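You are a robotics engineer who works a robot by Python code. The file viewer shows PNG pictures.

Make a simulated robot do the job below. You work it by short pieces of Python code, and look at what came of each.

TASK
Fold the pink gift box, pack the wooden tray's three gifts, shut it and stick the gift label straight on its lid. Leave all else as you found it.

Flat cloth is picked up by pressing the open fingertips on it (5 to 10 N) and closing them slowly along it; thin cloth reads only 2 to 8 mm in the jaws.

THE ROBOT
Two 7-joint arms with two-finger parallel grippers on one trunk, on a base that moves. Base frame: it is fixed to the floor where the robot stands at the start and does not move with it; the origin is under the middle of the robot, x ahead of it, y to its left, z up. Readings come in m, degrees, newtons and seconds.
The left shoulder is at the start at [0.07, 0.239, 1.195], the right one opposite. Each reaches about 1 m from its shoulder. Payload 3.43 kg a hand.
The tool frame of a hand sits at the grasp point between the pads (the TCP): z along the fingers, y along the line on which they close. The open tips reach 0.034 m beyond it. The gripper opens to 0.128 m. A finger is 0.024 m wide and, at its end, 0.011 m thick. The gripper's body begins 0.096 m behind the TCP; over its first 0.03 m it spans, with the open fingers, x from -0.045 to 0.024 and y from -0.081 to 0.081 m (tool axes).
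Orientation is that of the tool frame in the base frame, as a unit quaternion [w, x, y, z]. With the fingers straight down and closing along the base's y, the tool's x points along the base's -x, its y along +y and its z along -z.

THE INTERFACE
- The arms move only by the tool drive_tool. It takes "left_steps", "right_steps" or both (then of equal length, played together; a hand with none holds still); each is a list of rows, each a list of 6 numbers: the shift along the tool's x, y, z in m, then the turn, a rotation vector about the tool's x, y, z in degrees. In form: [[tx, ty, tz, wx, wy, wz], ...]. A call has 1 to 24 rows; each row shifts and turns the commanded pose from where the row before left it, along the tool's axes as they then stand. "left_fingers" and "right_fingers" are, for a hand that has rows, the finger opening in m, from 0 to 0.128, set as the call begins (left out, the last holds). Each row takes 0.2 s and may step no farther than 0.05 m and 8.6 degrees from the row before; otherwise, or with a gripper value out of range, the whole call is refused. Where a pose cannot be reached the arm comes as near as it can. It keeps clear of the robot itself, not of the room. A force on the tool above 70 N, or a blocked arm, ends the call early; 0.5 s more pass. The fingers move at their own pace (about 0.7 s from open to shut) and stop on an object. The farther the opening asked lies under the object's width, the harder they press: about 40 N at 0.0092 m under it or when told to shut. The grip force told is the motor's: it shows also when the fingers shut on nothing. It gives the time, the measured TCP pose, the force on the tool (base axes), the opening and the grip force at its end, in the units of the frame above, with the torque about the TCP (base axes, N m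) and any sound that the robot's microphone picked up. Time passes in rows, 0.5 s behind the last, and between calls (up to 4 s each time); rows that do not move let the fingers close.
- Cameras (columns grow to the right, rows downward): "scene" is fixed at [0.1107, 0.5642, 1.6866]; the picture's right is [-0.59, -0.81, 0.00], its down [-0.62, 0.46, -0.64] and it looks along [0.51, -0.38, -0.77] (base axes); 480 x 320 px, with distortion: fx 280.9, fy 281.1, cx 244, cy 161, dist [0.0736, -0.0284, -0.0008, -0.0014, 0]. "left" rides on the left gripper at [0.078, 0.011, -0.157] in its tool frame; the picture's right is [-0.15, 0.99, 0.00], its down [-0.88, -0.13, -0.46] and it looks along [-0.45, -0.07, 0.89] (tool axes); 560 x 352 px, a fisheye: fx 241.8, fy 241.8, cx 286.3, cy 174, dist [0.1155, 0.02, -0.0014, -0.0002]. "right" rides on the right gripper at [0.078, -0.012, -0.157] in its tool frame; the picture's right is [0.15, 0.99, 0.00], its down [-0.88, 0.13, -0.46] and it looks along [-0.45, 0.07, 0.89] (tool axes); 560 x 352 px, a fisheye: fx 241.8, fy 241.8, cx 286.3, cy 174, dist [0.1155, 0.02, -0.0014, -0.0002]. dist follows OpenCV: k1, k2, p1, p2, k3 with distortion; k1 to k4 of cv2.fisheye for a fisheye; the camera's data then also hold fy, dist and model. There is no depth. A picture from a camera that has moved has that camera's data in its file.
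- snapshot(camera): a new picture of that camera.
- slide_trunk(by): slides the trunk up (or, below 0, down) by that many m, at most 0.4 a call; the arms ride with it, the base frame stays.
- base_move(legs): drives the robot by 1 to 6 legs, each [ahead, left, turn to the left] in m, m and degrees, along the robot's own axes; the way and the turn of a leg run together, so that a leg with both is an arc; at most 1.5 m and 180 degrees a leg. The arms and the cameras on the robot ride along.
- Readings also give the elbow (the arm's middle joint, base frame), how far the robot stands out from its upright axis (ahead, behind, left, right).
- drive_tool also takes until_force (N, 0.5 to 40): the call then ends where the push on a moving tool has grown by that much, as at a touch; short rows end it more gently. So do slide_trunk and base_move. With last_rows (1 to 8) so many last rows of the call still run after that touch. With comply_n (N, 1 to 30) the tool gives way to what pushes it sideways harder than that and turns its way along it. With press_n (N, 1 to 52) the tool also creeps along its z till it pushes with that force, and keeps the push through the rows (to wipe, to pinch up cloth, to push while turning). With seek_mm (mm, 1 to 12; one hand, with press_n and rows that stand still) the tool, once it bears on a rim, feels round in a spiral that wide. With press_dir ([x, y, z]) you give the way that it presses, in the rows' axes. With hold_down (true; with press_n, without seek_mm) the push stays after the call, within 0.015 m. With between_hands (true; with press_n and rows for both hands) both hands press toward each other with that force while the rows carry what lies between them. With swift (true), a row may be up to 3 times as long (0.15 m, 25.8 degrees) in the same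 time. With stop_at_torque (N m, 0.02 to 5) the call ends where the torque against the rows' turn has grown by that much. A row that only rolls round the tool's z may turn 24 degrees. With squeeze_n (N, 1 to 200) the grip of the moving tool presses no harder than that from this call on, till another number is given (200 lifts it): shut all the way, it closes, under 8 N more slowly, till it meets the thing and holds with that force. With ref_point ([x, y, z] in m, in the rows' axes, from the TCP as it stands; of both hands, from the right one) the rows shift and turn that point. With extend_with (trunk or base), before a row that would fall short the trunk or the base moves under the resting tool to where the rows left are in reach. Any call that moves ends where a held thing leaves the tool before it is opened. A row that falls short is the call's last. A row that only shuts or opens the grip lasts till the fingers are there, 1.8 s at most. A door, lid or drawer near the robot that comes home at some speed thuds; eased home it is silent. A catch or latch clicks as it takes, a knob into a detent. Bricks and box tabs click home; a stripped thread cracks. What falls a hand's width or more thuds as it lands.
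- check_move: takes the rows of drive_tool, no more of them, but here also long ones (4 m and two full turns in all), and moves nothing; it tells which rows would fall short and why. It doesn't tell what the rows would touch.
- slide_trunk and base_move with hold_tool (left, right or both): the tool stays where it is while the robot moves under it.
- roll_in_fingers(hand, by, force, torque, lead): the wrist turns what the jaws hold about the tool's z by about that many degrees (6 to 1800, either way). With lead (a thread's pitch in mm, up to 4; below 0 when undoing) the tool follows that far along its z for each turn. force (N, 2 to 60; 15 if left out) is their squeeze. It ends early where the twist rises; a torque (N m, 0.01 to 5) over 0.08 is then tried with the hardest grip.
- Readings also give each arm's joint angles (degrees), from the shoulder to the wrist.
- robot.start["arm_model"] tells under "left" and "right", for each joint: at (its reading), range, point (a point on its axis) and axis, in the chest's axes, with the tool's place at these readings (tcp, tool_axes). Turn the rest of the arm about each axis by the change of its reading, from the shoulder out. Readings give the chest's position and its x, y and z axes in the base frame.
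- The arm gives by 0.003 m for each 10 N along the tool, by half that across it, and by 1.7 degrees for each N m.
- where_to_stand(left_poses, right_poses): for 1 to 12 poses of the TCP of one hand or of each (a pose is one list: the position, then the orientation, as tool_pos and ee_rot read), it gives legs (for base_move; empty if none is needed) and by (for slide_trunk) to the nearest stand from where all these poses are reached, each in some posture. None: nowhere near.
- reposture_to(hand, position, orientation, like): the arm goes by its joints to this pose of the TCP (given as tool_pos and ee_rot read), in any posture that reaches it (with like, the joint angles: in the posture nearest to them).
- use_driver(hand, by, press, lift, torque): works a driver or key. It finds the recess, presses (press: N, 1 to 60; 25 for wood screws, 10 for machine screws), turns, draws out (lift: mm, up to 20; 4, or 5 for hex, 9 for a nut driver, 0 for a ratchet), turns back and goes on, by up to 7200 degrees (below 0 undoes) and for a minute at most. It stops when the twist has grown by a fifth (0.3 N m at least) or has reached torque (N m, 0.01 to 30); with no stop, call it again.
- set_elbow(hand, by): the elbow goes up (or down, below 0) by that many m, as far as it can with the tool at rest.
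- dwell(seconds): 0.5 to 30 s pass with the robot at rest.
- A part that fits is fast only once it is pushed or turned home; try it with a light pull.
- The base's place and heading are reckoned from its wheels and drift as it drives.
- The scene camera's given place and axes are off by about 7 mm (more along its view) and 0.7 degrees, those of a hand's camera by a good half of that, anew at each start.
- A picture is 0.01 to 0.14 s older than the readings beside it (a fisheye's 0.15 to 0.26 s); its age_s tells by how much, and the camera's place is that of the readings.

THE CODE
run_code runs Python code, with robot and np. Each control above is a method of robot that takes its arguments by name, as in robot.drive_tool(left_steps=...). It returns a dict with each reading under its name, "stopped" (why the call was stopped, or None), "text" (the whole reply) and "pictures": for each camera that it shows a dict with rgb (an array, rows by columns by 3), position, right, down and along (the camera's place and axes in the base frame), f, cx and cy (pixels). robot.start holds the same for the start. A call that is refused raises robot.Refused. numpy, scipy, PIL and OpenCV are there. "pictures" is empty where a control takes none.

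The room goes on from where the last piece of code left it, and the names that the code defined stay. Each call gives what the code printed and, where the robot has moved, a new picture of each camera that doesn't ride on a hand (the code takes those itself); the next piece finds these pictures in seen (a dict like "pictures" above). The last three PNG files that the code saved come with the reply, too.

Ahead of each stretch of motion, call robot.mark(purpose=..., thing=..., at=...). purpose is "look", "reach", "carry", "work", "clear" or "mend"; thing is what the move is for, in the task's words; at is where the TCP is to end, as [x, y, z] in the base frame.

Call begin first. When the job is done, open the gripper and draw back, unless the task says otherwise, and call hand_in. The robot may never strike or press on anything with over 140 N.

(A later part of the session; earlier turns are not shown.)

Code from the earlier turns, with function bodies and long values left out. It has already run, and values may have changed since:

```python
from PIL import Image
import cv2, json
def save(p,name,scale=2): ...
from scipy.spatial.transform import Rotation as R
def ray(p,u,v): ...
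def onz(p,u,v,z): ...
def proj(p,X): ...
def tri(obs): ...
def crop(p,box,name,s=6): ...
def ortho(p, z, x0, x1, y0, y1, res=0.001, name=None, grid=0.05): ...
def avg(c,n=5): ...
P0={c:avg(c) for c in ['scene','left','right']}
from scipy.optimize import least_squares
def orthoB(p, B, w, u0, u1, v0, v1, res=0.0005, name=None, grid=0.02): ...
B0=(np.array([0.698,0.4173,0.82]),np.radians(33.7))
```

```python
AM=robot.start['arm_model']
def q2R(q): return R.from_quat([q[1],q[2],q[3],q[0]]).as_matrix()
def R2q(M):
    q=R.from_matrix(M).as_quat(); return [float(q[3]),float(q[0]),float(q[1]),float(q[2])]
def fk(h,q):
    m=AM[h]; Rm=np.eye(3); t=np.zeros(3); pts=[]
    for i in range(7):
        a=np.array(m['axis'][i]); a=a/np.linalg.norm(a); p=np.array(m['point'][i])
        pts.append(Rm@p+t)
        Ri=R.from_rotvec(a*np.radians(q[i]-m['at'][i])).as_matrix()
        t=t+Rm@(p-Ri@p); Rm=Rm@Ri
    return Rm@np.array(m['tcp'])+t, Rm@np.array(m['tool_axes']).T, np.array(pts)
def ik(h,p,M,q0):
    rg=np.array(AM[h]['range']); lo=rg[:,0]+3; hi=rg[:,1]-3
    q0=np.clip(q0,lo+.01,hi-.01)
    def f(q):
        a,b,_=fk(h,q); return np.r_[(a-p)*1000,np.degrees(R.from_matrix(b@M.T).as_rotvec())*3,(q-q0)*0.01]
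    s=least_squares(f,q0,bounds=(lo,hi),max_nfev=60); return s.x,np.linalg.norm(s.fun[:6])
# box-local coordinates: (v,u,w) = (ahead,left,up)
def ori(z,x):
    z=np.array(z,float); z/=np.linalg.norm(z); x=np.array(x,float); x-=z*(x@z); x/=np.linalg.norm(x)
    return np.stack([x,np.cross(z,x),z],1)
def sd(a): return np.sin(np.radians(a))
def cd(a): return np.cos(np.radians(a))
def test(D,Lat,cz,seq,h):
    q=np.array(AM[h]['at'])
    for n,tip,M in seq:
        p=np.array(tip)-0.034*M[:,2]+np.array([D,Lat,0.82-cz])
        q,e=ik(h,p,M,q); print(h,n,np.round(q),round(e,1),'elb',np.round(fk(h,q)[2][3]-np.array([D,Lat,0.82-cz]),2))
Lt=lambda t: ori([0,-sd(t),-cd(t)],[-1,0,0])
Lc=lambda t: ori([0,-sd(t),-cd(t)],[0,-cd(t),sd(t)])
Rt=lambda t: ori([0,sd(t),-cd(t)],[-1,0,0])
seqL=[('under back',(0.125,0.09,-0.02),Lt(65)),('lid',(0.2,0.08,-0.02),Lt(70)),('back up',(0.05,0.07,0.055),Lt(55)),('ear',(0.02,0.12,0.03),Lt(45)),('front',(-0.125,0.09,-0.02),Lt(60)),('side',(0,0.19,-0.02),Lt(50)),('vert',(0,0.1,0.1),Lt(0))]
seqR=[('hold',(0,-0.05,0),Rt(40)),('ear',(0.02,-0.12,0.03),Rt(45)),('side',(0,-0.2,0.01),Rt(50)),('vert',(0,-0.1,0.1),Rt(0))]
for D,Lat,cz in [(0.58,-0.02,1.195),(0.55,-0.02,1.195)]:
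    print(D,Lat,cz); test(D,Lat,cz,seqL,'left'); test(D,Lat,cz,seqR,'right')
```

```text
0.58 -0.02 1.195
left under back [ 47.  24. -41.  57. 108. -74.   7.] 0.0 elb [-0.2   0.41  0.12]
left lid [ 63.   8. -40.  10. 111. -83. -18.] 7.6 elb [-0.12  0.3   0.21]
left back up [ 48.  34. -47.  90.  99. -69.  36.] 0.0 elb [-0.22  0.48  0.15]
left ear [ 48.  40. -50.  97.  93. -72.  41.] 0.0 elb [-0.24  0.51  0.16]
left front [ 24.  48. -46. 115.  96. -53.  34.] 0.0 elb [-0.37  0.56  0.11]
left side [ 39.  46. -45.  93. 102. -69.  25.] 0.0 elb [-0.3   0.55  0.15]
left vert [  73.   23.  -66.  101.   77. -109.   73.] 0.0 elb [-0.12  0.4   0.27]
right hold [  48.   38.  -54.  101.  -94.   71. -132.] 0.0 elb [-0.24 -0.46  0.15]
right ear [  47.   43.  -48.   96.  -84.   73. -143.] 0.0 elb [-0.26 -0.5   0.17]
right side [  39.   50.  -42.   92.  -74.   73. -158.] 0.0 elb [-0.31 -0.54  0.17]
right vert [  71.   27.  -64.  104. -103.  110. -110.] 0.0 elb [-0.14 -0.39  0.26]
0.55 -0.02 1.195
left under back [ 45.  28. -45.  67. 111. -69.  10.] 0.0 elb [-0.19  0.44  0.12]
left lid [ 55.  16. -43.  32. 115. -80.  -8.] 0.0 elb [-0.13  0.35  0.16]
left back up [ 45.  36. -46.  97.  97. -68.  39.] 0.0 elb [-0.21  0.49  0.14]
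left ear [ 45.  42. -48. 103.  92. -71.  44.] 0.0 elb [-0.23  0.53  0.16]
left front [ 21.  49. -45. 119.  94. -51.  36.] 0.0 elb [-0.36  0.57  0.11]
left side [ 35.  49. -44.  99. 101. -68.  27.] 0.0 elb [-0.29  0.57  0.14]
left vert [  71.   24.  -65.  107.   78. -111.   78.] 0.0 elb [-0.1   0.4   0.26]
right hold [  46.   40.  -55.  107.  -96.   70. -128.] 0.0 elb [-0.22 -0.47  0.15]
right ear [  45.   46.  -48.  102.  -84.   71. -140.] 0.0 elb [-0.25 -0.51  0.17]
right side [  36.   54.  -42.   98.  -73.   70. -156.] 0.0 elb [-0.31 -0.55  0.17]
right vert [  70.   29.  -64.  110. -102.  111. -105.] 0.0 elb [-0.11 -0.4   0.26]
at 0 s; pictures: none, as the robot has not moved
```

```python
st=robot.start
def pose(r,h): return np.array(r[h+'_tool_pos'],float), q2R(r[h+'_ee_rot'])
def toolplane(p,T,x,name,y0=-0.11,y1=0.11,z0=-0.12,z1=0.05,res=0.0002):
    ys=np.arange(y0,y1,res); zs=np.arange(z1,z0,-res); Z,Y=np.meshgrid(zs,ys,indexing='ij')
    X=T[0]+np.stack([np.full(Z.size,x),Y.ravel(),Z.ravel()],1)@T[1].T
    uv=proj(p,X).reshape(Z.shape+(2,)).astype(np.float32)
    im=cv2.remap((255*(p['rgb']/255.)**0.55).astype(np.uint8),uv[...,0],uv[...,1],cv2.INTER_CUBIC)
    for z in np.arange(-0.12,0.05,0.01):
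        r=int((z1-z)/res); cv2.putText(im,'%d'%round(z*1000),(2,r+4),0,0.4,(0,255,255),1)
        for y in np.arange(-0.11,0.11,0.01): cv2.circle(im,(int((y-y0)/res),r),1,(0,255,255),-1)
    for y in np.arange(-0.11,0.11,0.01): cv2.putText(im,'%d'%round(y*1000),(int((y-y0)/res)-10,12),0,0.4,(0,255,255),1)
    Image.fromarray(im).save(name)
toolplane(P0['left'],pose(st,'left'),0.012,'a.png')
toolplane(P0['right'],pose(st,'right'),0.012,'b.png')
crop(P0['scene'],(315,0,405,115),'c.png',9)
Rc=lambda t: ori([0,sd(t),-cd(t)],[0,cd(t),sd(t)])
test(0.57,-0.02,1.195,[('rc30',(0,-0.07,0.01),Rc(30)),('rc60',(0,-0.07,0.01),Rc(60))],'right')
test(0.57,-0.02,1.195,[('front',(-0.125,0.08,-0.02),R.from_euler('z',50,degrees=True).as_matrix()@Lt(58)),('lid',(0.19,0.075,-0.02),Lt(85))],'left')
```

```text
right rc30 [  49.   36.  -51.  105. -102.   83.  -35.] 0.0 elb [-0.22 -0.45  0.16]
right rc60 [ 32.  36. -34.  97. -82.  71. -61.] 0.0 elb [-0.29 -0.46  0.09]
left front [  7.  41. -50. 141.   5. -56. 121.] 1.3 elb [-0.44  0.52  0.04]
left lid [ 61.  11. -86.  10.  -8.  84. 152.] 15.0 elb [-0.13  0.31  0.17]
at 0 s; pictures: a.png, b.png, c.png
```

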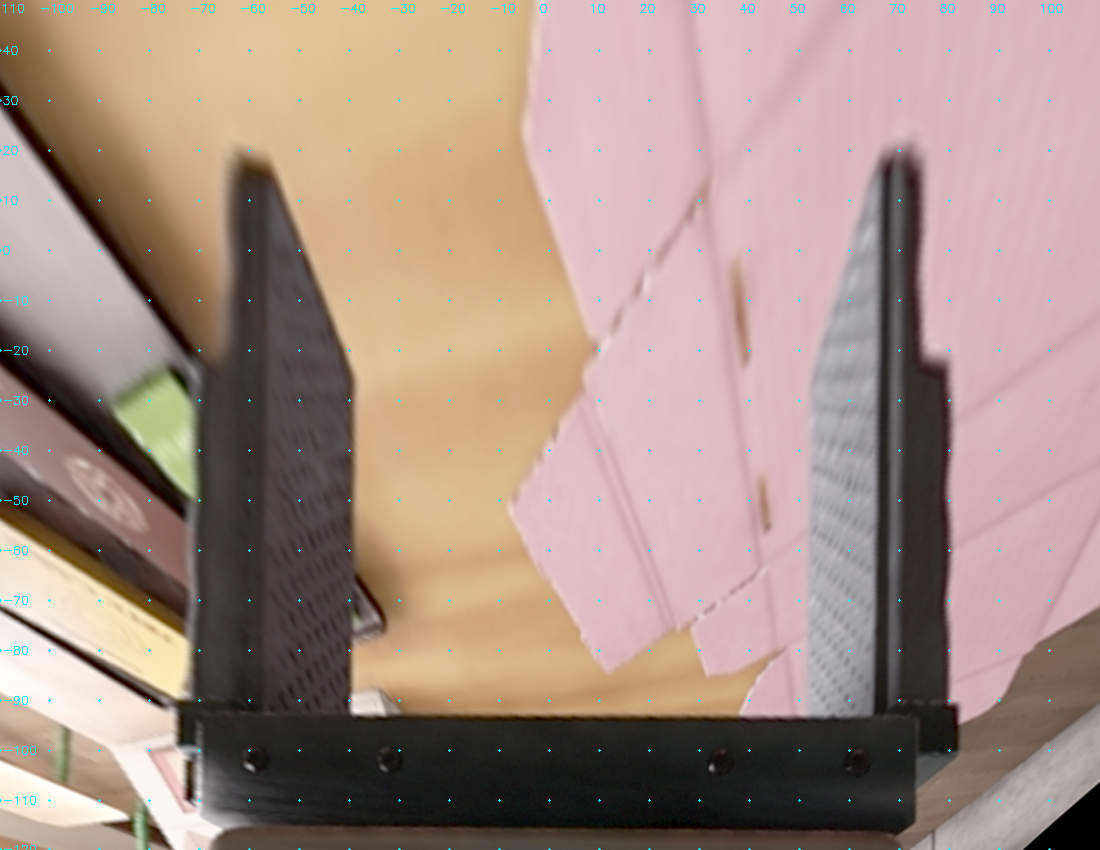

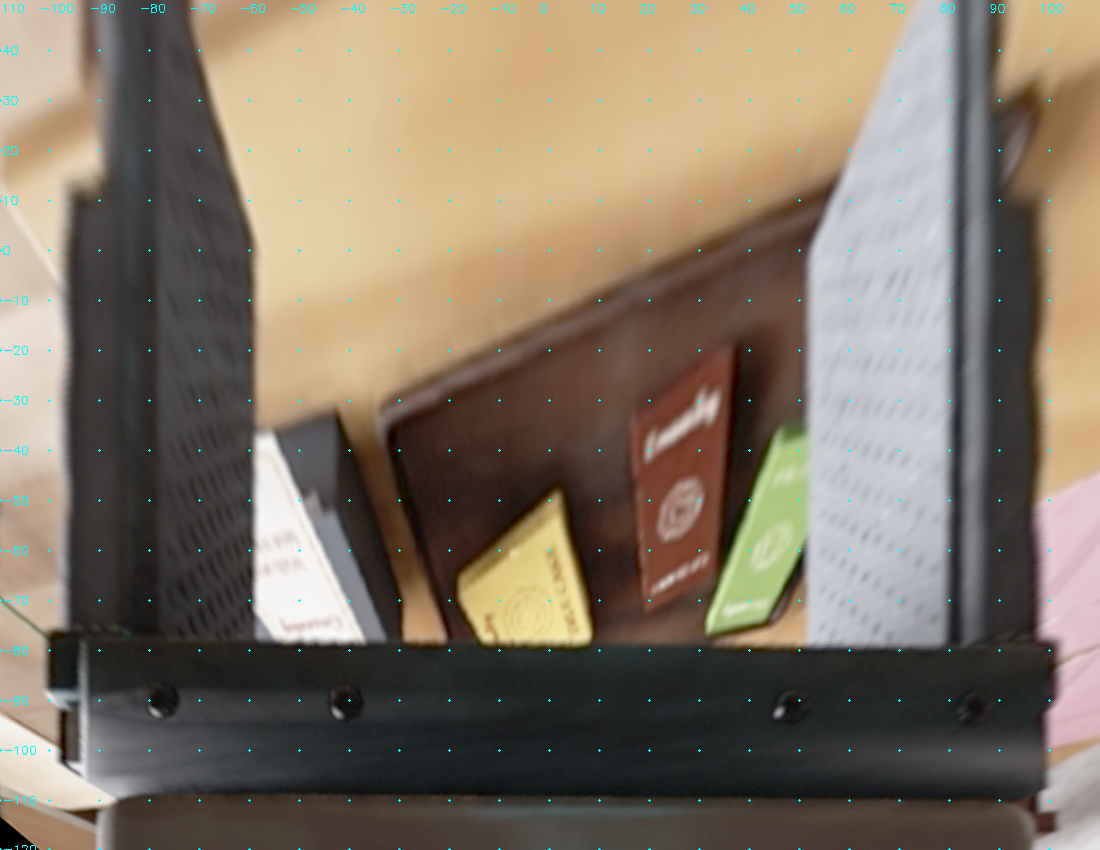

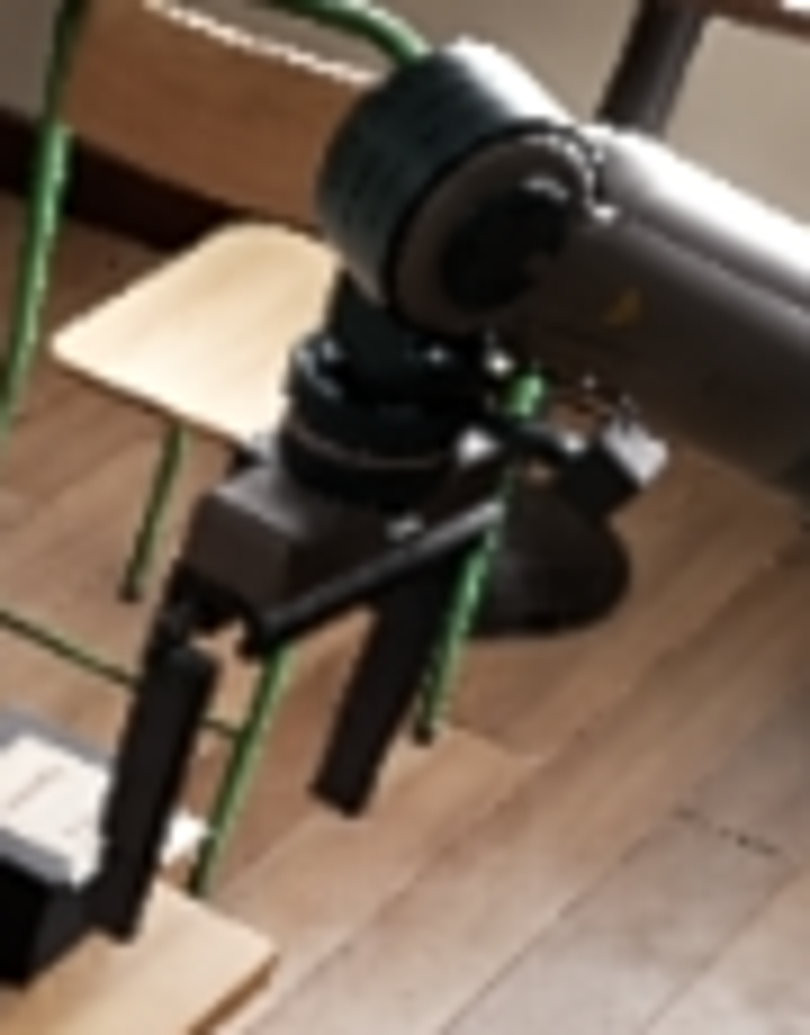

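```python
def zoom(p,box,s=8,gam=1.0,step=10,pts=None):
    rgb=p['rgb'] if isinstance(p,dict) else p
    x0,y0,x1,y1=box
    M=np.array([[1/s,0,x0],[0,1/s,y0]])
    im=cv2.warpAffine((255*(rgb/255.)**gam).astype(np.uint8),M,((x1-x0)*s,(y1-y0)*s),flags=cv2.INTER_CUBIC|cv2.WARP_INVERSE_MAP)
    if step:
        for x in range(-(-x0//step)*step,x1,step):
            cv2.putText(im,str(x),((x-x0)*s-12,12),0,0.4,(0,255,255),1)
            for y in range(-(-y0//step)*step,y1,step): cv2.circle(im,((x-x0)*s,(y-y0)*s),1,(0,255,255),-1)
        for y in range(-(-y0//step)*step,y1,step): cv2.putText(im,str(y),(2,(y-y0)*s+4),0,0.4,(0,255,255),1)
    if pts is not None:
        for a,b in pts: cv2.drawMarker(im,(int(round((a-x0)*s)),int(round((b-y0)*s))),(0,255,0),cv2.MARKER_CROSS,7,1)
    return im
def sv(im,n): Image.fromarray(im).save(n)
sv(np.hstack([zoom(P0['left'],(170,140,240,210),10,0.55),zoom(P0['left'],(350,120,420,190),10,0.7)]),'a.png')
sv(np.hstack([zoom(P0['right'],(155,105,225,175),10,0.55),zoom(P0['right'],(345,130,415,200),10,0.7)]),'b.png')
sv(np.vstack([zoom(P0['left'],(80,200,520,320),3,0.45,20),zoom(P0['right'],(80,190,520,310),3,0.45,20)]),'c.png')
```

```text
at 0 s; pictures: a.png, b.png, c.png
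```

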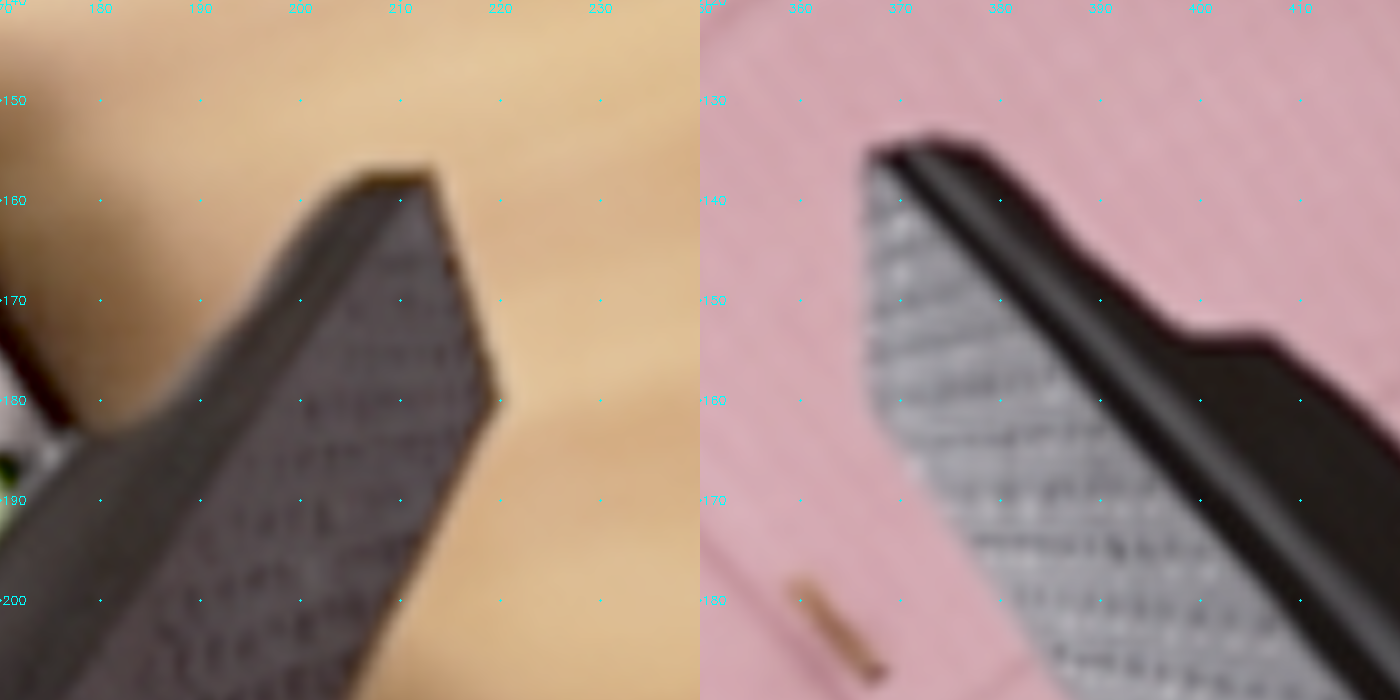

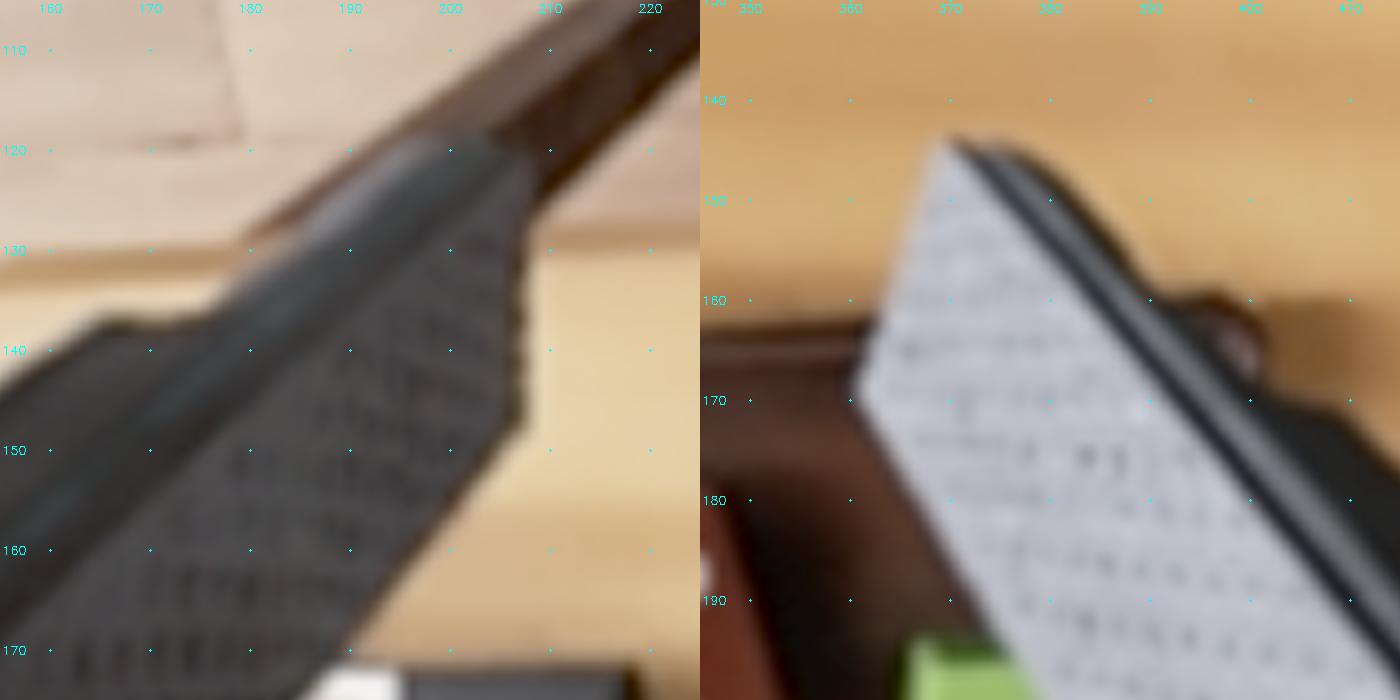

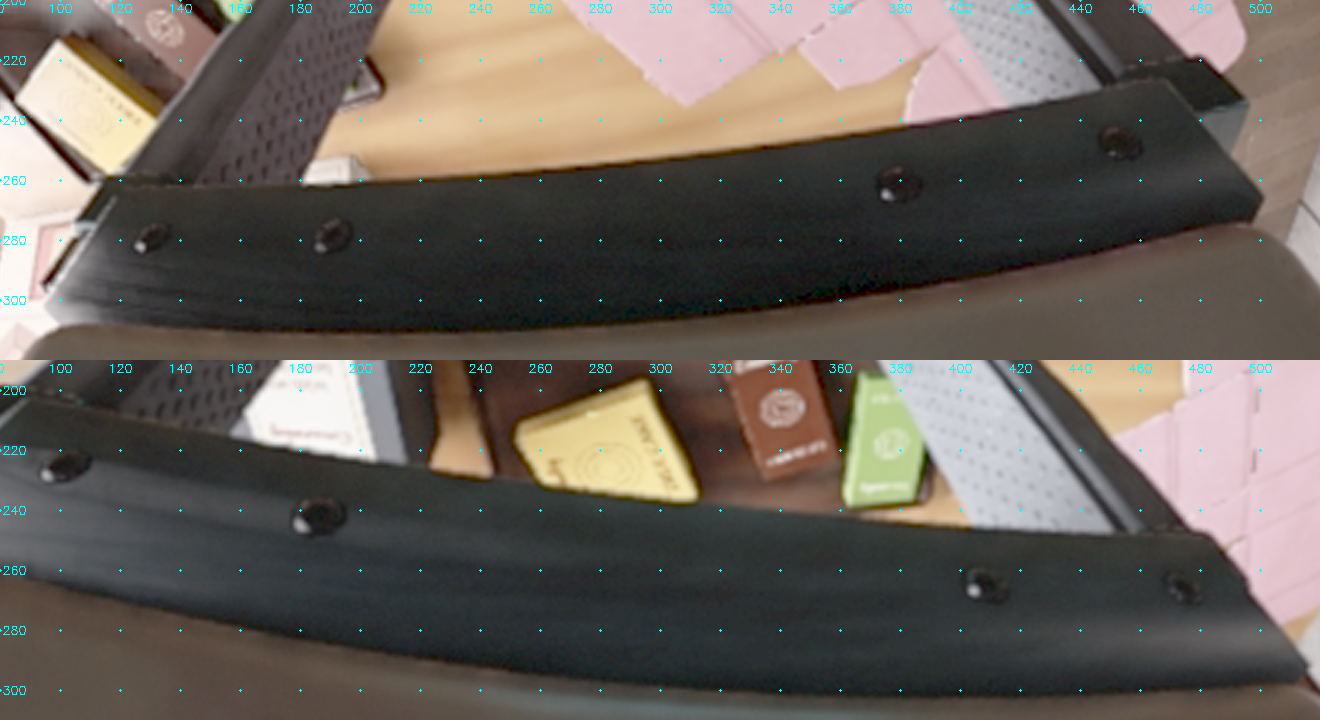

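```python
NOM={}
for h in ['left','right']:
    t,M=pose(st,h); p=P0[h]
    C=np.stack([p['right'],p['down'],p['along']],1); U_,_,Vt=np.linalg.svd(C); C=U_@Vt
    NOM[h]=(M.T@(p['position']-t), M.T@C); print(h,NOM[h])
def camtool(h,c):
    p=dict(P0[h]); C=R.from_rotvec(np.radians(c[3:6])).as_matrix()@NOM[h][1]
    p.update(position=NOM[h][0]+np.array(c[:3])/1000,right=C[:,0],down=C[:,1],along=C[:,2]); return p
FO={'left':dict(c=[(1,-1,213.3,156.7),(-1,-1,220.3,180.5),(1,1,366.5,135),(-1,1,367,161)],
  e=[(1,-1,176,209.5),(-1,-1,204.5,209.5),(-1,-1,181,255),(1,-1,143,260),(1,1,412.5,189.5),(-1,1,385.5,189.5),(-1,1,415,235),(1,1,451,228)],
  s=[(130.7,279),(191,278),(379.5,261.5),(453.5,247.7)]),
 'right':dict(c=[(1,-1,208.5,120.5),(-1,-1,207.3,147),(1,1,369,143.3),(-1,1,360.5,169.3)],
  e=[(-1,-1,189.5,170),(-1,-1,157,214),(-1,1,375,194),(-1,1,404,245),(1,1,412,199.5),(1,1,453,246)],
  s=[(101.7,225),(186.5,242),(408.7,265),(474.5,265.5)])}
def fres(h,c,g):
    p=camtool(h,c); o=FO[h]; r=[]; xs,y1,y2,zs,hw,tz=np.array(g)/1000
    for sx,sy,u,v in o['c']: r+=list((proj(p,[sx*hw,sy*0.064,tz])[0]-[u,v])/0.6)
    for sx,sy,u,v in o['e']:
        d=ray(p,u,v); n=np.cross(np.array([sx*hw,sy*0.064,0])-p['position'],[0,0,1]); r.append(d@n/np.linalg.norm(n)*242/0.8)
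    for y,(u,v) in zip([-y2,-y1,y1,y2],o['s']): r+=list((proj(p,[xs,y,zs])[0]-[u,v])/0.7)
    return r+list(np.array(c[:3])/7)+list(np.array(c[3:])/0.5)
def f(x): return np.r_[fres('left',x[:6],x[12:]),fres('right',x[6:12],x[12:]),(x[16]-12)/0.5,(x[17]-34)/0.7]
s=least_squares(f,np.r_[np.zeros(12),24,30,52,-106,12,34]); print(np.round(s.x,2)); print(np.round(s.fun,1))
print(np.round(np.sqrt(np.diag(np.linalg.inv(s.jac.T@s.jac))),2))
CAL={'left':s.x[:6].copy(),'right':s.x[6:12].copy()}; GG=s.x[12:].copy()
```

```text
left (array([ 0.07661327,  0.01178673, -0.15657097]), array([[-0.14500363, -0.88035944, -0.4515985 ],
       [ 0.98942585, -0.13050801, -0.0632783 ],
       [-0.00322957, -0.45599882,  0.88997452]]))
right (array([ 0.07891084, -0.0129    , -0.15534249]), array([[ 1.46969850e-01, -8.79832278e-01, -4.51990072e-01],
       [ 9.89140749e-01,  1.30421287e-01,  6.77559334e-02],
       [-6.64730399e-04, -4.57039878e-01,  8.89445956e-01]]))
[ 9.5000e-01 -2.1600e+00  5.1300e+00  5.2000e-01  6.5000e-01  8.0000e-02
 -1.3360e+01  2.4600e+00  9.8500e+00  2.6000e-01 -0.0000e+00 -2.0000e-01
  2.3740e+01  2.7890e+01  5.0850e+01 -1.0504e+02  1.1610e+01  3.3850e+01]
[-0.1 -0.9 -0.  -0.5 -0.8  0.6 -1.2  0.5  0.1 -0.7 -1.7  0.1 -2.5 -0.5
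 -1.2  2.5 -0.7 -0.4  0.1  0.6  0.3 -0.3 -0.3  0.1  0.1 -0.3  0.7  1.
  1.3  0.2 -0.7 -0.9  0.3  1.2 -0.6  0.7  0.5  0.  -0.1  0.9 -0.5 -0.5
 -2.7  2.  -0.1  0.5  0.3 -0.2  0.1 -0.6 -0.3  0.5 -1.9  0.4  1.4  0.5
 -0.  -0.4 -0.8 -0.2]
[0.43 0.47 0.93 0.12 0.19 0.15 0.44 0.45 0.91 0.12 0.18 0.15 1.12 0.65
 1.16 1.32 0.13 0.69]
at 0 s; pictures: none, as the robot has not moved
```

```python
CAL['scene']=np.zeros(6)
def corr(p,h,c=None):
    c=CAL[h] if c is None else c
    raw=p.get('raw',p); q=dict(raw); q['raw']=raw; q['cam']=h
    C=np.stack([raw['right'],raw['down'],raw['along']],1); U_,_,Vt=np.linalg.svd(C); C=U_@Vt
    M=np.eye(3) if h=='scene' else C@NOM[h][1].T
    C2=M@R.from_rotvec(np.radians(c[3:6])).as_matrix()@M.T@C
    q.update(position=np.array(raw['position'])+M@np.array(c[:3])/1000,right=C2[:,0],down=C2[:,1],along=C2[:,2]); return q
def snap(c,n=3): return corr(avg(c,n),c)
def B2W(B,X):  # X=(v,u,w)
    return B[0]+np.array(X,float)@R.from_euler('z',B[1]).as_matrix().T
def W2B(B,X): return (np.array(X,float)-B[0])@R.from_euler('z',B[1]).as_matrix()
def opx(p,c,r): return proj(p,B2W(B0,[0.36-r*0.0005,0.28-c*0.0005,0]))[0]
rp=lambda a,b:np.array([440+(a+.5)/7-.5,130+(b+.5)/7-.5])
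L_=P0['left'];S_=P0['scene']
OB={ # name: {cam:pixel}
 'FR':dict(left=opx(L_,765,851),right=rp(403,447)),
 'FL':dict(left=opx(L_,356,857),right=rp(850,232)),
 'BR':dict(left=opx(L_,765,583),right=rp(392,722)),
 'BL':dict(left=opx(L_,353,585),right=rp(811,508),scene=opx(S_,368,579)),
 'sFR':dict(left=opx(L_,757,786),right=rp(416,513)),
 'sBR':dict(left=opx(L_,755,644),right=rp(408,659)),
 'notch':dict(left=opx(L_,562,969),right=rp(657,187)),
 'FRtop':dict(left=opx(L_,767,987),right=rp(410,277),scene=opx(S_,774,985)),
 'earR':dict(left=opx(L_,889,952),right=rp(246,400),scene=opx(S_,897,948)),
 'inL1':dict(left=opx(L_,66,848),scene=opx(S_,69,846)),
 'inL2':dict(left=opx(L_,61,598),scene=opx(S_,67,593)),
 'wingL':dict(left=opx(L_,243,237),scene=opx(S_,254,236)),
 'lidL':dict(left=opx(L_,364,181),scene=opx(S_,381,181)),
 'lidhL':dict(left=opx(L_,366,445),scene=opx(S_,374,442)),
 'inR1':dict(left=opx(L_,1052,837),scene=opx(S_,1064,832)),
 'tabR':dict(right=np.array([149.3,133.5]),left=np.array([12.7,188.3]),scene=np.array([345,105.3])),
}
del OB['FL']
names=list(OB)
tr_,Mr_=pose(st,'right')
sp=lambda a,b:np.array([315+(a+.5)/9-.5,(b+.5)/9-.5])
def f(x):
    cl,cr,cs,g,z=x[:6],x[6:12],x[12:18],x[18:24],x[24]; XY=x[25:].reshape(-1,2)
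    cams=dict(left=corr(P0['left'],'left',cl),right=corr(P0['right'],'right',cr),scene=corr(P0['scene'],'scene',cs))
    r=fres('left',cl,g)+fres('right',cr,g)+[(g[4]-12)/.5,(g[5]-34)/.7]+list(cs[:3]/9)+list(cs[3:]/0.7)
    for n,xy in zip(names,XY):
        for c,uv in OB[n].items(): r+=list((proj(cams[c],[xy[0]/1000,xy[1]/1000,z/1000])[0]-uv)/0.6)
    r+=list((proj(cams['scene'],tr_+Mr_@[0,-0.069,0.034])[0]-sp(338,806))/0.7)
    r+=list((proj(cams['scene'],tr_+Mr_@[0,0.069,0.034])[0]-sp(112,932))/1.0)
    return np.array(r)
x0=np.r_[CAL['left'],CAL['right'],np.zeros(6),GG,820,np.array([onz(L_,*OB[n]['left'],0.82)[:2]*1000 for n in names]).ravel()]
s=least_squares(f,x0,loss='soft_l1'); print(np.round(s.x[:25],2)); print(np.round(s.fun[64:],1))
print(np.round(np.sqrt(np.diag(np.linalg.inv(s.jac.T@s.jac)))[:25],2))
PT={n:np.r_[xy/1000,s.x[24]/1000] for n,xy in zip(names,s.x[25:].reshape(-1,2))}
for n in names: print(n,np.round(PT[n],4),np.round(W2B(B0,PT[n])*1000,1))
CAL=dict(left=s.x[:6].copy(),right=s.x[6:12].copy(),scene=s.x[12:18].copy()); GG=s.x[18:24].copy()
```

```text
[ 1.1800e+00 -1.3100e+00  5.1600e+00  7.1000e-01  5.6000e-01  3.4000e-01
 -1.3580e+01  1.9900e+00  9.9800e+00  2.5000e-01  1.0000e-02 -3.8000e-01
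 -1.7900e+00  1.4240e+01  8.1800e+00 -7.2000e-01  8.8000e-01 -1.3000e-01
  2.2320e+01  2.8740e+01  5.2370e+01 -1.0373e+02  1.1680e+01  3.3800e+01
  8.0270e+02]
[ 1.3 -0.2 -0.3  0.3  0.9 -0.1  0.2  0.2 -0.4 -0.6 -0.2  0.3 -0.5 -0.5
 -0.4  1.4  0.1 -0.2 -0.4  0.2  0.2  0.1 -0.4 -0.3  0.1  0.1 -0.1 -0.2
 -0.1 -0.2 -0.2  0.5 -0.1  1.  -0.1  0.6  0.3 -0.3  0.2  0.7 -0.1 -0.2
 -0.3 -0.3  0.4 -0.   0.3 -0.4  0.3 -0.2  0.1 -0.7 -0.4 -0.1 -0.4  0.1
  0.2 -0.1  0.1 -0.4 -0.   0.3  0.2  0.9  0.5  1.2 -3.4 -0.7  0.4 -0.4
 -0.1 -0.6 -0.1 -0.8]
[0.57 0.48 1.02 0.13 0.21 0.14 0.51 0.39 0.98 0.11 0.2  0.11 6.3  6.5
 7.37 0.32 0.42 0.22 1.22 0.72 1.29 1.4  0.18 0.73 2.15]
FR [0.6999 0.2898 0.8027] [ -69.1 -107.1  -17.3]
BR [0.8136 0.3655 0.8027] [  67.5 -107.2  -17.3]
BL [0.6966 0.5396 0.8027] [ 66.7 102.6 -17.3]
sFR [0.7248 0.312  0.8027] [ -36.1 -102.5  -17.3]
sBR [0.7849 0.3527 0.8027] [  36.4 -101.9  -17.3]
notch [0.5917 0.3441 0.8027] [-129.    -1.9  -17.3]
FRtop [0.6419 0.2507 0.8027] [-139.1 -107.4  -17.3]
earR [0.6923 0.208  0.8027] [-120.9 -171.   -17.3]
inL1 [0.5034 0.5895 0.8027] [-66.3 251.2 -17.3]
inL2 [0.6087 0.6606 0.8027] [ 60.7 251.9 -17.3]
wingL [0.8115 0.6814 0.8027] [241.  156.7 -17.3]
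lidL [0.8686 0.6446 0.8027] [268.   94.4 -17.3]
lidhL [0.7589 0.573  0.8027] [137.1  95.7 -17.3]
inR1 [0.7875 0.1706 0.8027] [ -62.4 -254.9  -17.3]
tabR [ 0.6835 -0.4849  0.8027] [-512.6 -742.6  -17.3]
at 0 s; pictures: none, as the robot has not moved
```

```python
Lc0=corr(P0['left'],'left')
print(onz(Lc0,533,24,0),onz(Lc0,531,118,0),onz(Lc0,545,160,0))
from scipy.spatial.transform import Slerp
from scipy.interpolate import PchipInterpolator
CUR={h:pose(st,h) for h in ['left','right']}   # commanded poses
LAST=st
def resample(start,wps,ds=0.03,da=7.0,n=None):
    # wps: list of (pos,M[,ds]) ; piecewise linear rows
    out=[]; a=start
    for w in wps:
        d=w[2] if len(w)>2 else ds
        ang=np.degrees(R.from_matrix(a[1].T@w[1]).magnitude())
        k=max(1,int(np.ceil(max(np.linalg.norm(w[0]-a[0])/d,ang/da)-1e-6)))
        sl=Slerp([0,1],R.from_matrix([a[1],w[1]]))
        for i in range(1,k+1): out.append((a[0]+(w[0]-a[0])*i/k,sl(i/k).as_matrix()))
        a=w
    return out
def spline(start,wps,ds=0.035,da=7.5,n=None):
    ps=[start]+list(wps); s=[0]
    for a,b in zip(ps,ps[1:]): s.append(s[-1]+max(np.linalg.norm(a[0]-b[0])/ds,np.degrees(R.from_matrix(a[1].T@b[1]).magnitude())/da,0.05))
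    fp=PchipInterpolator(s,np.array([p[0] for p in ps])); sl=Slerp(s,R.from_matrix([p[1] for p in ps]))
    k=n or int(np.ceil(s[-1]))
    while True:
        t=np.linspace(0,s[-1],k+1)[1:]; t[-1]=s[-1]
        out=[(fp(x),sl(x).as_matrix()) for x in t]
        r=np.array(torows(start,out))
        if np.linalg.norm(r[:,:3],axis=1).max()<0.049 and np.linalg.norm(r[:,3:],axis=1).max()<8.5: return out
        k+=1
def torows(start,path):
    rows=[]; a=start
    for b in path:
        rows.append([float(x) for x in np.r_[a[1].T@(b[0]-a[0]),np.degrees(R.from_matrix(a[1].T@b[1]).as_rotvec())]]); a=b
    return rows
def show(r,hs=('left','right')):
    print('t',r['time'],'stopped:',r['stopped'])
    keys=set(st.keys())
    for h in hs:
        t,M=pose(r,h); tip=W2B(BX,t+0.034*M[:,2]); Rz=R.from_euler('z',-BX[1]).as_matrix()
        print(h,'tip(v,u,w)',np.round(tip*1000,1),'z',np.round(Rz@M[:,2],2),'F',np.round(Rz@r[h+'_wrist_force'],1),'M',np.round(Rz@r[h+'_moment'],2),'w',r[h+'_gripper_width'],r[h+'_gripper_force'],'q',np.round(r[h+'_joint angles']),'err',np.round((Rz@(t-CUR[h][0]))*1000,1),round(np.degrees(R.from_matrix(M.T@CUR[h][1]).magnitude()),1))
    for l in r['text'].split('\n'):
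        if l.split(':')[0] not in keys: print('  |',l)
def go(left=None,right=None,lf=None,rf=None,quiet=False,**kw):
    global LAST
    paths={h:list(p) for h,p in [('left',left),('right',right)] if p is not None}
    n=max(len(p) for p in paths.values())
    for h in paths: paths[h]+= [paths[h][-1]]*(n-len(paths[h]))
    nch=-(-n//24); ch=-(-n//nch)
    for i in range(0,n,ch):
        a=dict(kw)
        for h,p in paths.items(): a[h+'_steps']=torows(CUR[h],p[i:i+ch])
        if i==0:
            if lf is not None: a['left_fingers']=lf
            if rf is not None: a['right_fingers']=rf
        r=robot.drive_tool(**a); LAST=r
        for h,p in paths.items(): CUR[h]=p[i:i+ch][-1][:2]
        if not quiet or r['stopped']: show(r,list(paths))
        if r['stopped'] or 'press_n' in kw or 'comply_n' in kw:
            for h in paths: CUR[h]=pose(r,h)
        if r['stopped']: break
    return r
def TP(tip,M,B=None,ds=None):
    B=BX if B is None else B
    Mw=R.from_euler('z',B[1]).as_matrix()@M
    o=(B2W(B,tip)-0.034*Mw[:,2],Mw)
    return o+(ds,) if ds else o
def yaw(a,M): return R.from_euler('z',a,degrees=True).as_matrix()@M
def mark(purpose,thing,P_): robot.mark(purpose=purpose,thing=thing,at=[round(float(x),3) for x in P_[0]])
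BX=(np.array([0.698,0.4147,0.803]),np.radians(33.7))
def test(D,Lat,cz,seq,h):
    q=np.array(AM[h]['at'])
    for n,tip,M in seq:
        o=np.array([D,Lat,0.803-cz]); q,e=ik(h,np.array(tip)-0.034*M[:,2]+o,M,q); print(h,n,np.round(q),round(e,1),'elb',np.round(fk(h,q)[2][3]-o,2))
test(0.565,-0.02,1.195,[('a',(-0.1,0.15,0.1),Lc(30)),('front',(-0.122,0.065,-0.02),yaw(30,Lc(65))),('front up',(-0.05,0.065,0.04),yaw(30,Lc(55))),('lid',(0.21,0.072,-0.02),yaw(15,Lc(72))),('back up',(0.05,0.06,0.055),Lc(60)),('ear',(0.02,0.12,0.03),Lc(45)),('side',(0,0.21,-0.02),Lc(55)),('vert',(0,0.1,0.1),Lt(0)),('vert',(0,0.1,0.02),Lt(0))],'left')
```

```text
[0.44919385 1.58031433 0.        ] [0.98145269 1.66633576 0.        ] [1.29075968 1.90354569 0.        ]
left a [ 59.  52. -61. 127.  88. -76. 159.] 0.0 elb [-0.25  0.58  0.26]
left front [  2.  42. -38. 130.  46. -36. 167.] 0.0 elb [-0.46  0.53  0.06]
left front up [ 15.  30. -27. 130.  51. -68. 169.] 0.0 elb [-0.38  0.46  0.04]
left lid [ 42.   9. -10.  48.  84. -74.  94.] 0.0 elb [-0.19  0.32  0.1 ]
left back up [ 32.  18. -17.  91.  82. -89. 122.] 0.0 elb [-0.25  0.38  0.06]
left ear [ 32.  24. -20.  99.  76. -95. 128.] 0.0 elb [-0.26  0.43  0.08]
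left side [ 22.  29.  -9.  90.  87. -93. 110.] 0.0 elb [-0.33  0.46  0.06]
left vert [  68.   22.  -63.  104.   73. -112.   74.] 0.0 elb [-0.12  0.39  0.25]
left vert [  62.   23.  -67.  102.   66. -105.   71.] 0.0 elb [-0.14  0.4   0.21]
at 0 s; pictures: none, as the robot has not moved
```

```python
robot.mark(purpose='reach',thing='pink gift box',at=[0.79,0.255,1.067])
r=robot.base_move(legs=[[0.207,0.073,33.7]]); LAST=r
CUR={h:pose(r,h) for h in ['left','right']}
show(r); print(r['robot x, y, heading'],r['chest position'])
P1={c:snap(c) for c in ['scene','left','right']}
orthoB(P1['left'],BX,0,-0.28,0.28,-0.18,0.36,name='ol.png');
orthoB(P1['right'],BX,0,-0.28,0.28,-0.18,0.36,name='or.png');
save(P1['right'],'r.png')
```

```text
t 2.4 stopped: None
left tip(v,u,w) [ 48.6 288.4 187.8] z [-0.  0. -1.] F [0.2 1.1 0.5] M [-0.02 -0.02  0.02] w 0.1279 0.1 q [  84.   39.  -69.   95.   86. -107.   55.] err [0. 0. 0.] 0.0
right tip(v,u,w) [  -8.4 -187.   228.5] z [-0.  0. -1.] F [-0.1 -0.1 -0.5] M [-0.   -0.02 -0.02] w 0.1279 0.1 q [  82.   40.  -60.  105.  -90.  115. -117.] err [0. 0. 0.] 0.0
[0.1727, 0.1276, 33.6] [0.1816, 0.1321, 1.1943]
at 2 s; pictures: scene, ol.png, or.png, r.png
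```

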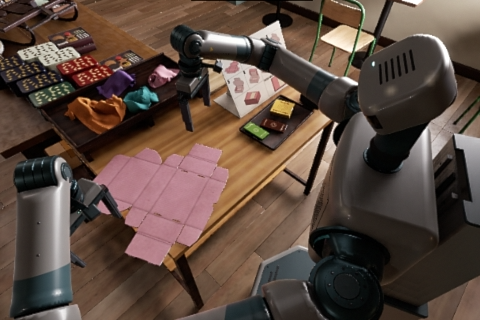

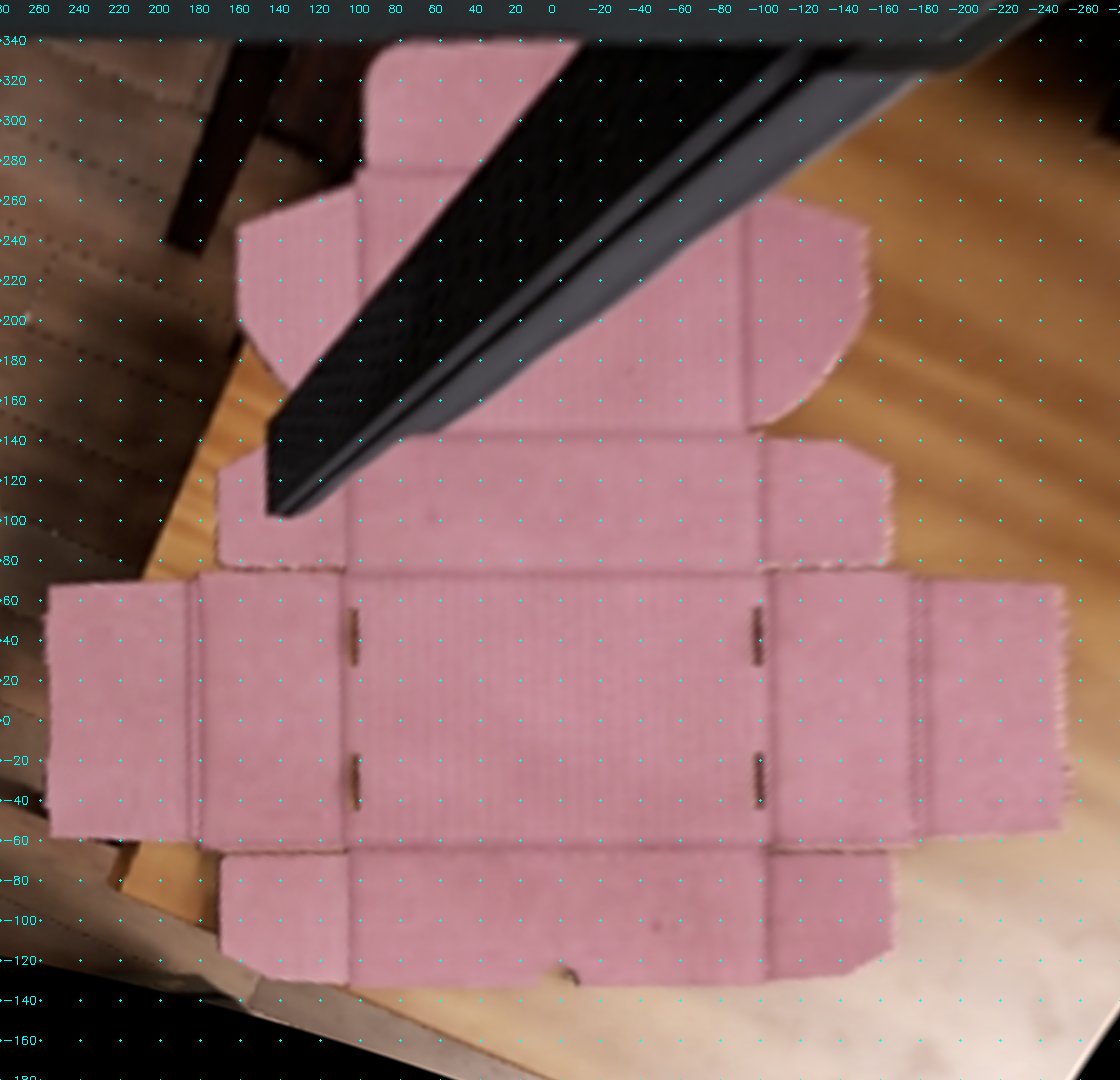

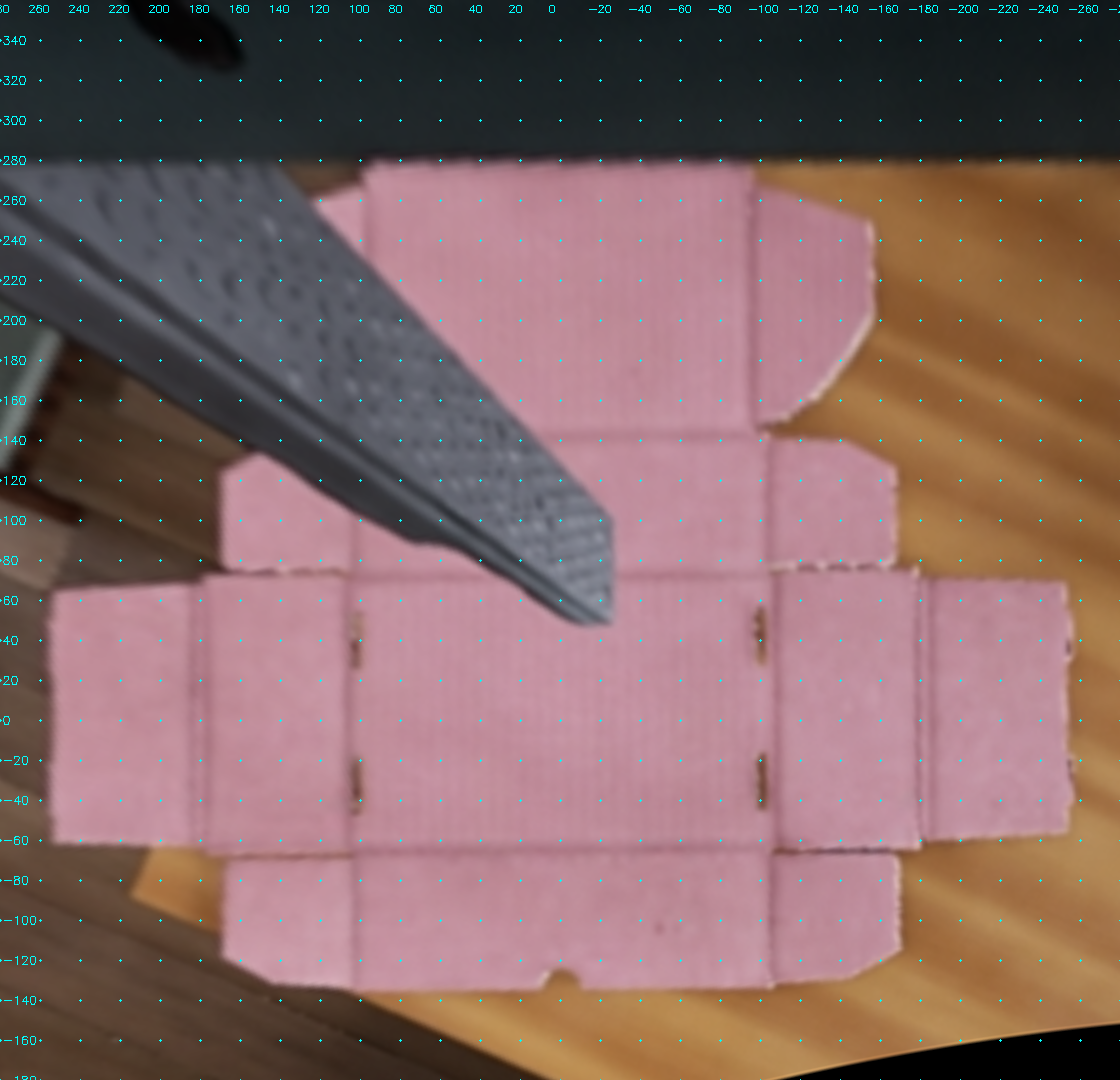

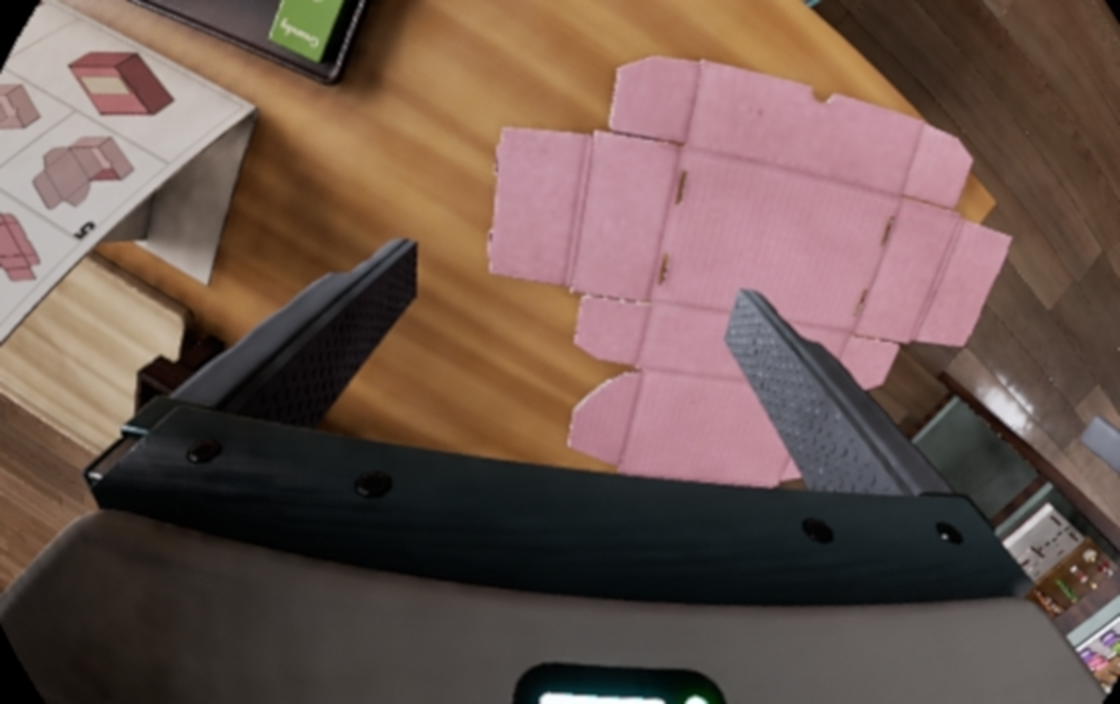

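```python
BX=(B2W(BX,[0.0045,0.0005,0]),np.radians(33.55))
BT=BX   # table-fixed frame; table corner at v=-0.092,u=0.214
def chk(left=None,right=None):
    a={}
    paths={h:list(p) for h,p in [('left',left),('right',right)] if p is not None}
    n=max(len(p) for p in paths.values())
    for h,p in paths.items():
        p=p+[p[-1]]*(n-len(p))
        if n>24:
            idx=np.unique(np.linspace(0,n-1,24).round().astype(int)); p=[p[i] for i in idx]
        a[h+'_steps']=torows(CUR[h],p)
    print(robot.check_move(**a)['text'])
pr=spline(CUR['right'],[TP([0.005,-0.10,0.13],yaw(45,Rc(35))),TP([0.01,-0.072,0.045],Rc(55))])
pl=spline(CUR['left'],[TP([-0.12,0.24,0.12],yaw(15,Lt(30))),TP([-0.205,0.16,0.035],yaw(30,Lt(62)))])
print(len(pr),len(pl))
chk(pl,pr)
for p in pr[::3]+pr[-1:]: print(np.round(W2B(BX,p[0]),3),np.round(R.from_euler('z',-BX[1]).as_matrix()@p[1][:,2],2))
```

```text
15 10
left hand would fall short: row 9 (row 9: joint 4 at its end (1 is at the shoulder); short by 0.023 m and 5.0 degrees; another posture of the arm reaches the last pose; with extend_with the robot looks for a place from which the rows are in reach)
[-0.006 -0.175  0.25 ] [-0.07  0.03 -1.  ]
[ 0.011 -0.14   0.211] [-0.26  0.17 -0.95]
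[ 0.019 -0.118  0.171] [-0.38  0.34 -0.86]
[ 0.017 -0.109  0.131] [-0.33  0.56 -0.76]
[ 0.013 -0.103  0.091] [-0.15  0.74 -0.65]
[ 0.01  -0.1    0.065] [-0.    0.82 -0.57]
at 2 s; pictures: scene
```

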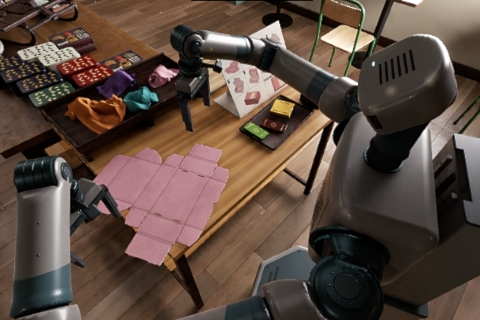

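```python
def roll(M,a): return M@R.from_euler('z',a,degrees=True).as_matrix()
print(np.round(roll(Rt(55),90)-Rc(55),2))
pr=spline(CUR['right'],[TP([0.0,-0.13,0.16],roll(Rt(20),33)),TP([0.007,-0.09,0.095],roll(Rt(40),66)),TP([0.01,-0.072,0.04],Rc(55))])
pl=spline(CUR['left'],[TP([-0.11,0.22,0.08],yaw(12,Lt(34))),TP([-0.19,0.185,0.02],yaw(20,Lt(55))),TP([-0.215,0.15,-0.02],yaw(25,Lt(68)))],n=len(pr))
print(len(pr),len(pl))
chk(pl,pr)
def simq(h,path,r=None):
    r=r or LAST; q=np.array(r[h+'_joint angles'],float); c=np.array(r['chest position']); A=np.array(r['chest axes']).T
    for i,p in enumerate(path):
        q,e=ik(h,A.T@(p[0]-c),A.T@p[1],q)
        if i%3==2 or i==len(path)-1: print(i,np.round(q),round(e,1),'elb',np.round(W2B(BX,c+A@fk(h,q)[2][3]),2))
simq('right',pr); simq('left',pl)
```

```text
[[-0.  0.  0.]
 [ 0.  0.  0.]
 [ 0.  0.  0.]]
14 14
every row is in reach
2 [  75.   41.  -58.  103.  -89.  104. -101.] 0.0 elb [-0.19 -0.45  0.32]
5 [ 67.  43. -55. 103. -88.  93. -86.] 0.0 elb [-0.21 -0.46  0.28]
8 [ 59.  43. -52. 100. -85.  82. -74.] 0.0 elb [-0.24 -0.47  0.24]
11 [ 50.  43. -49.  96. -80.  73. -65.] 0.0 elb [-0.26 -0.47  0.2 ]
13 [ 44.  42. -47.  92. -76.  67. -62.] 0.0 elb [-0.28 -0.46  0.17]
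2 [ 73.  47. -64. 110.  89. -94.  65.] 0.0 elb [-0.22  0.58  0.31]
5 [ 60.  56. -60. 123.  87. -76.  71.] 0.0 elb [-0.29  0.63  0.28]
8 [ 44.  66. -60. 133.  79. -52.  74.] 0.0 elb [-0.37  0.67  0.26]
11 [ 22.  69. -60. 136.  60. -25.  78.] 0.0 elb [-0.44  0.68  0.23]
13 [  5.  63. -55. 132.  47. -11.  79.] 0.0 elb [-0.49  0.66  0.17]
at 2 s; pictures: scene
```

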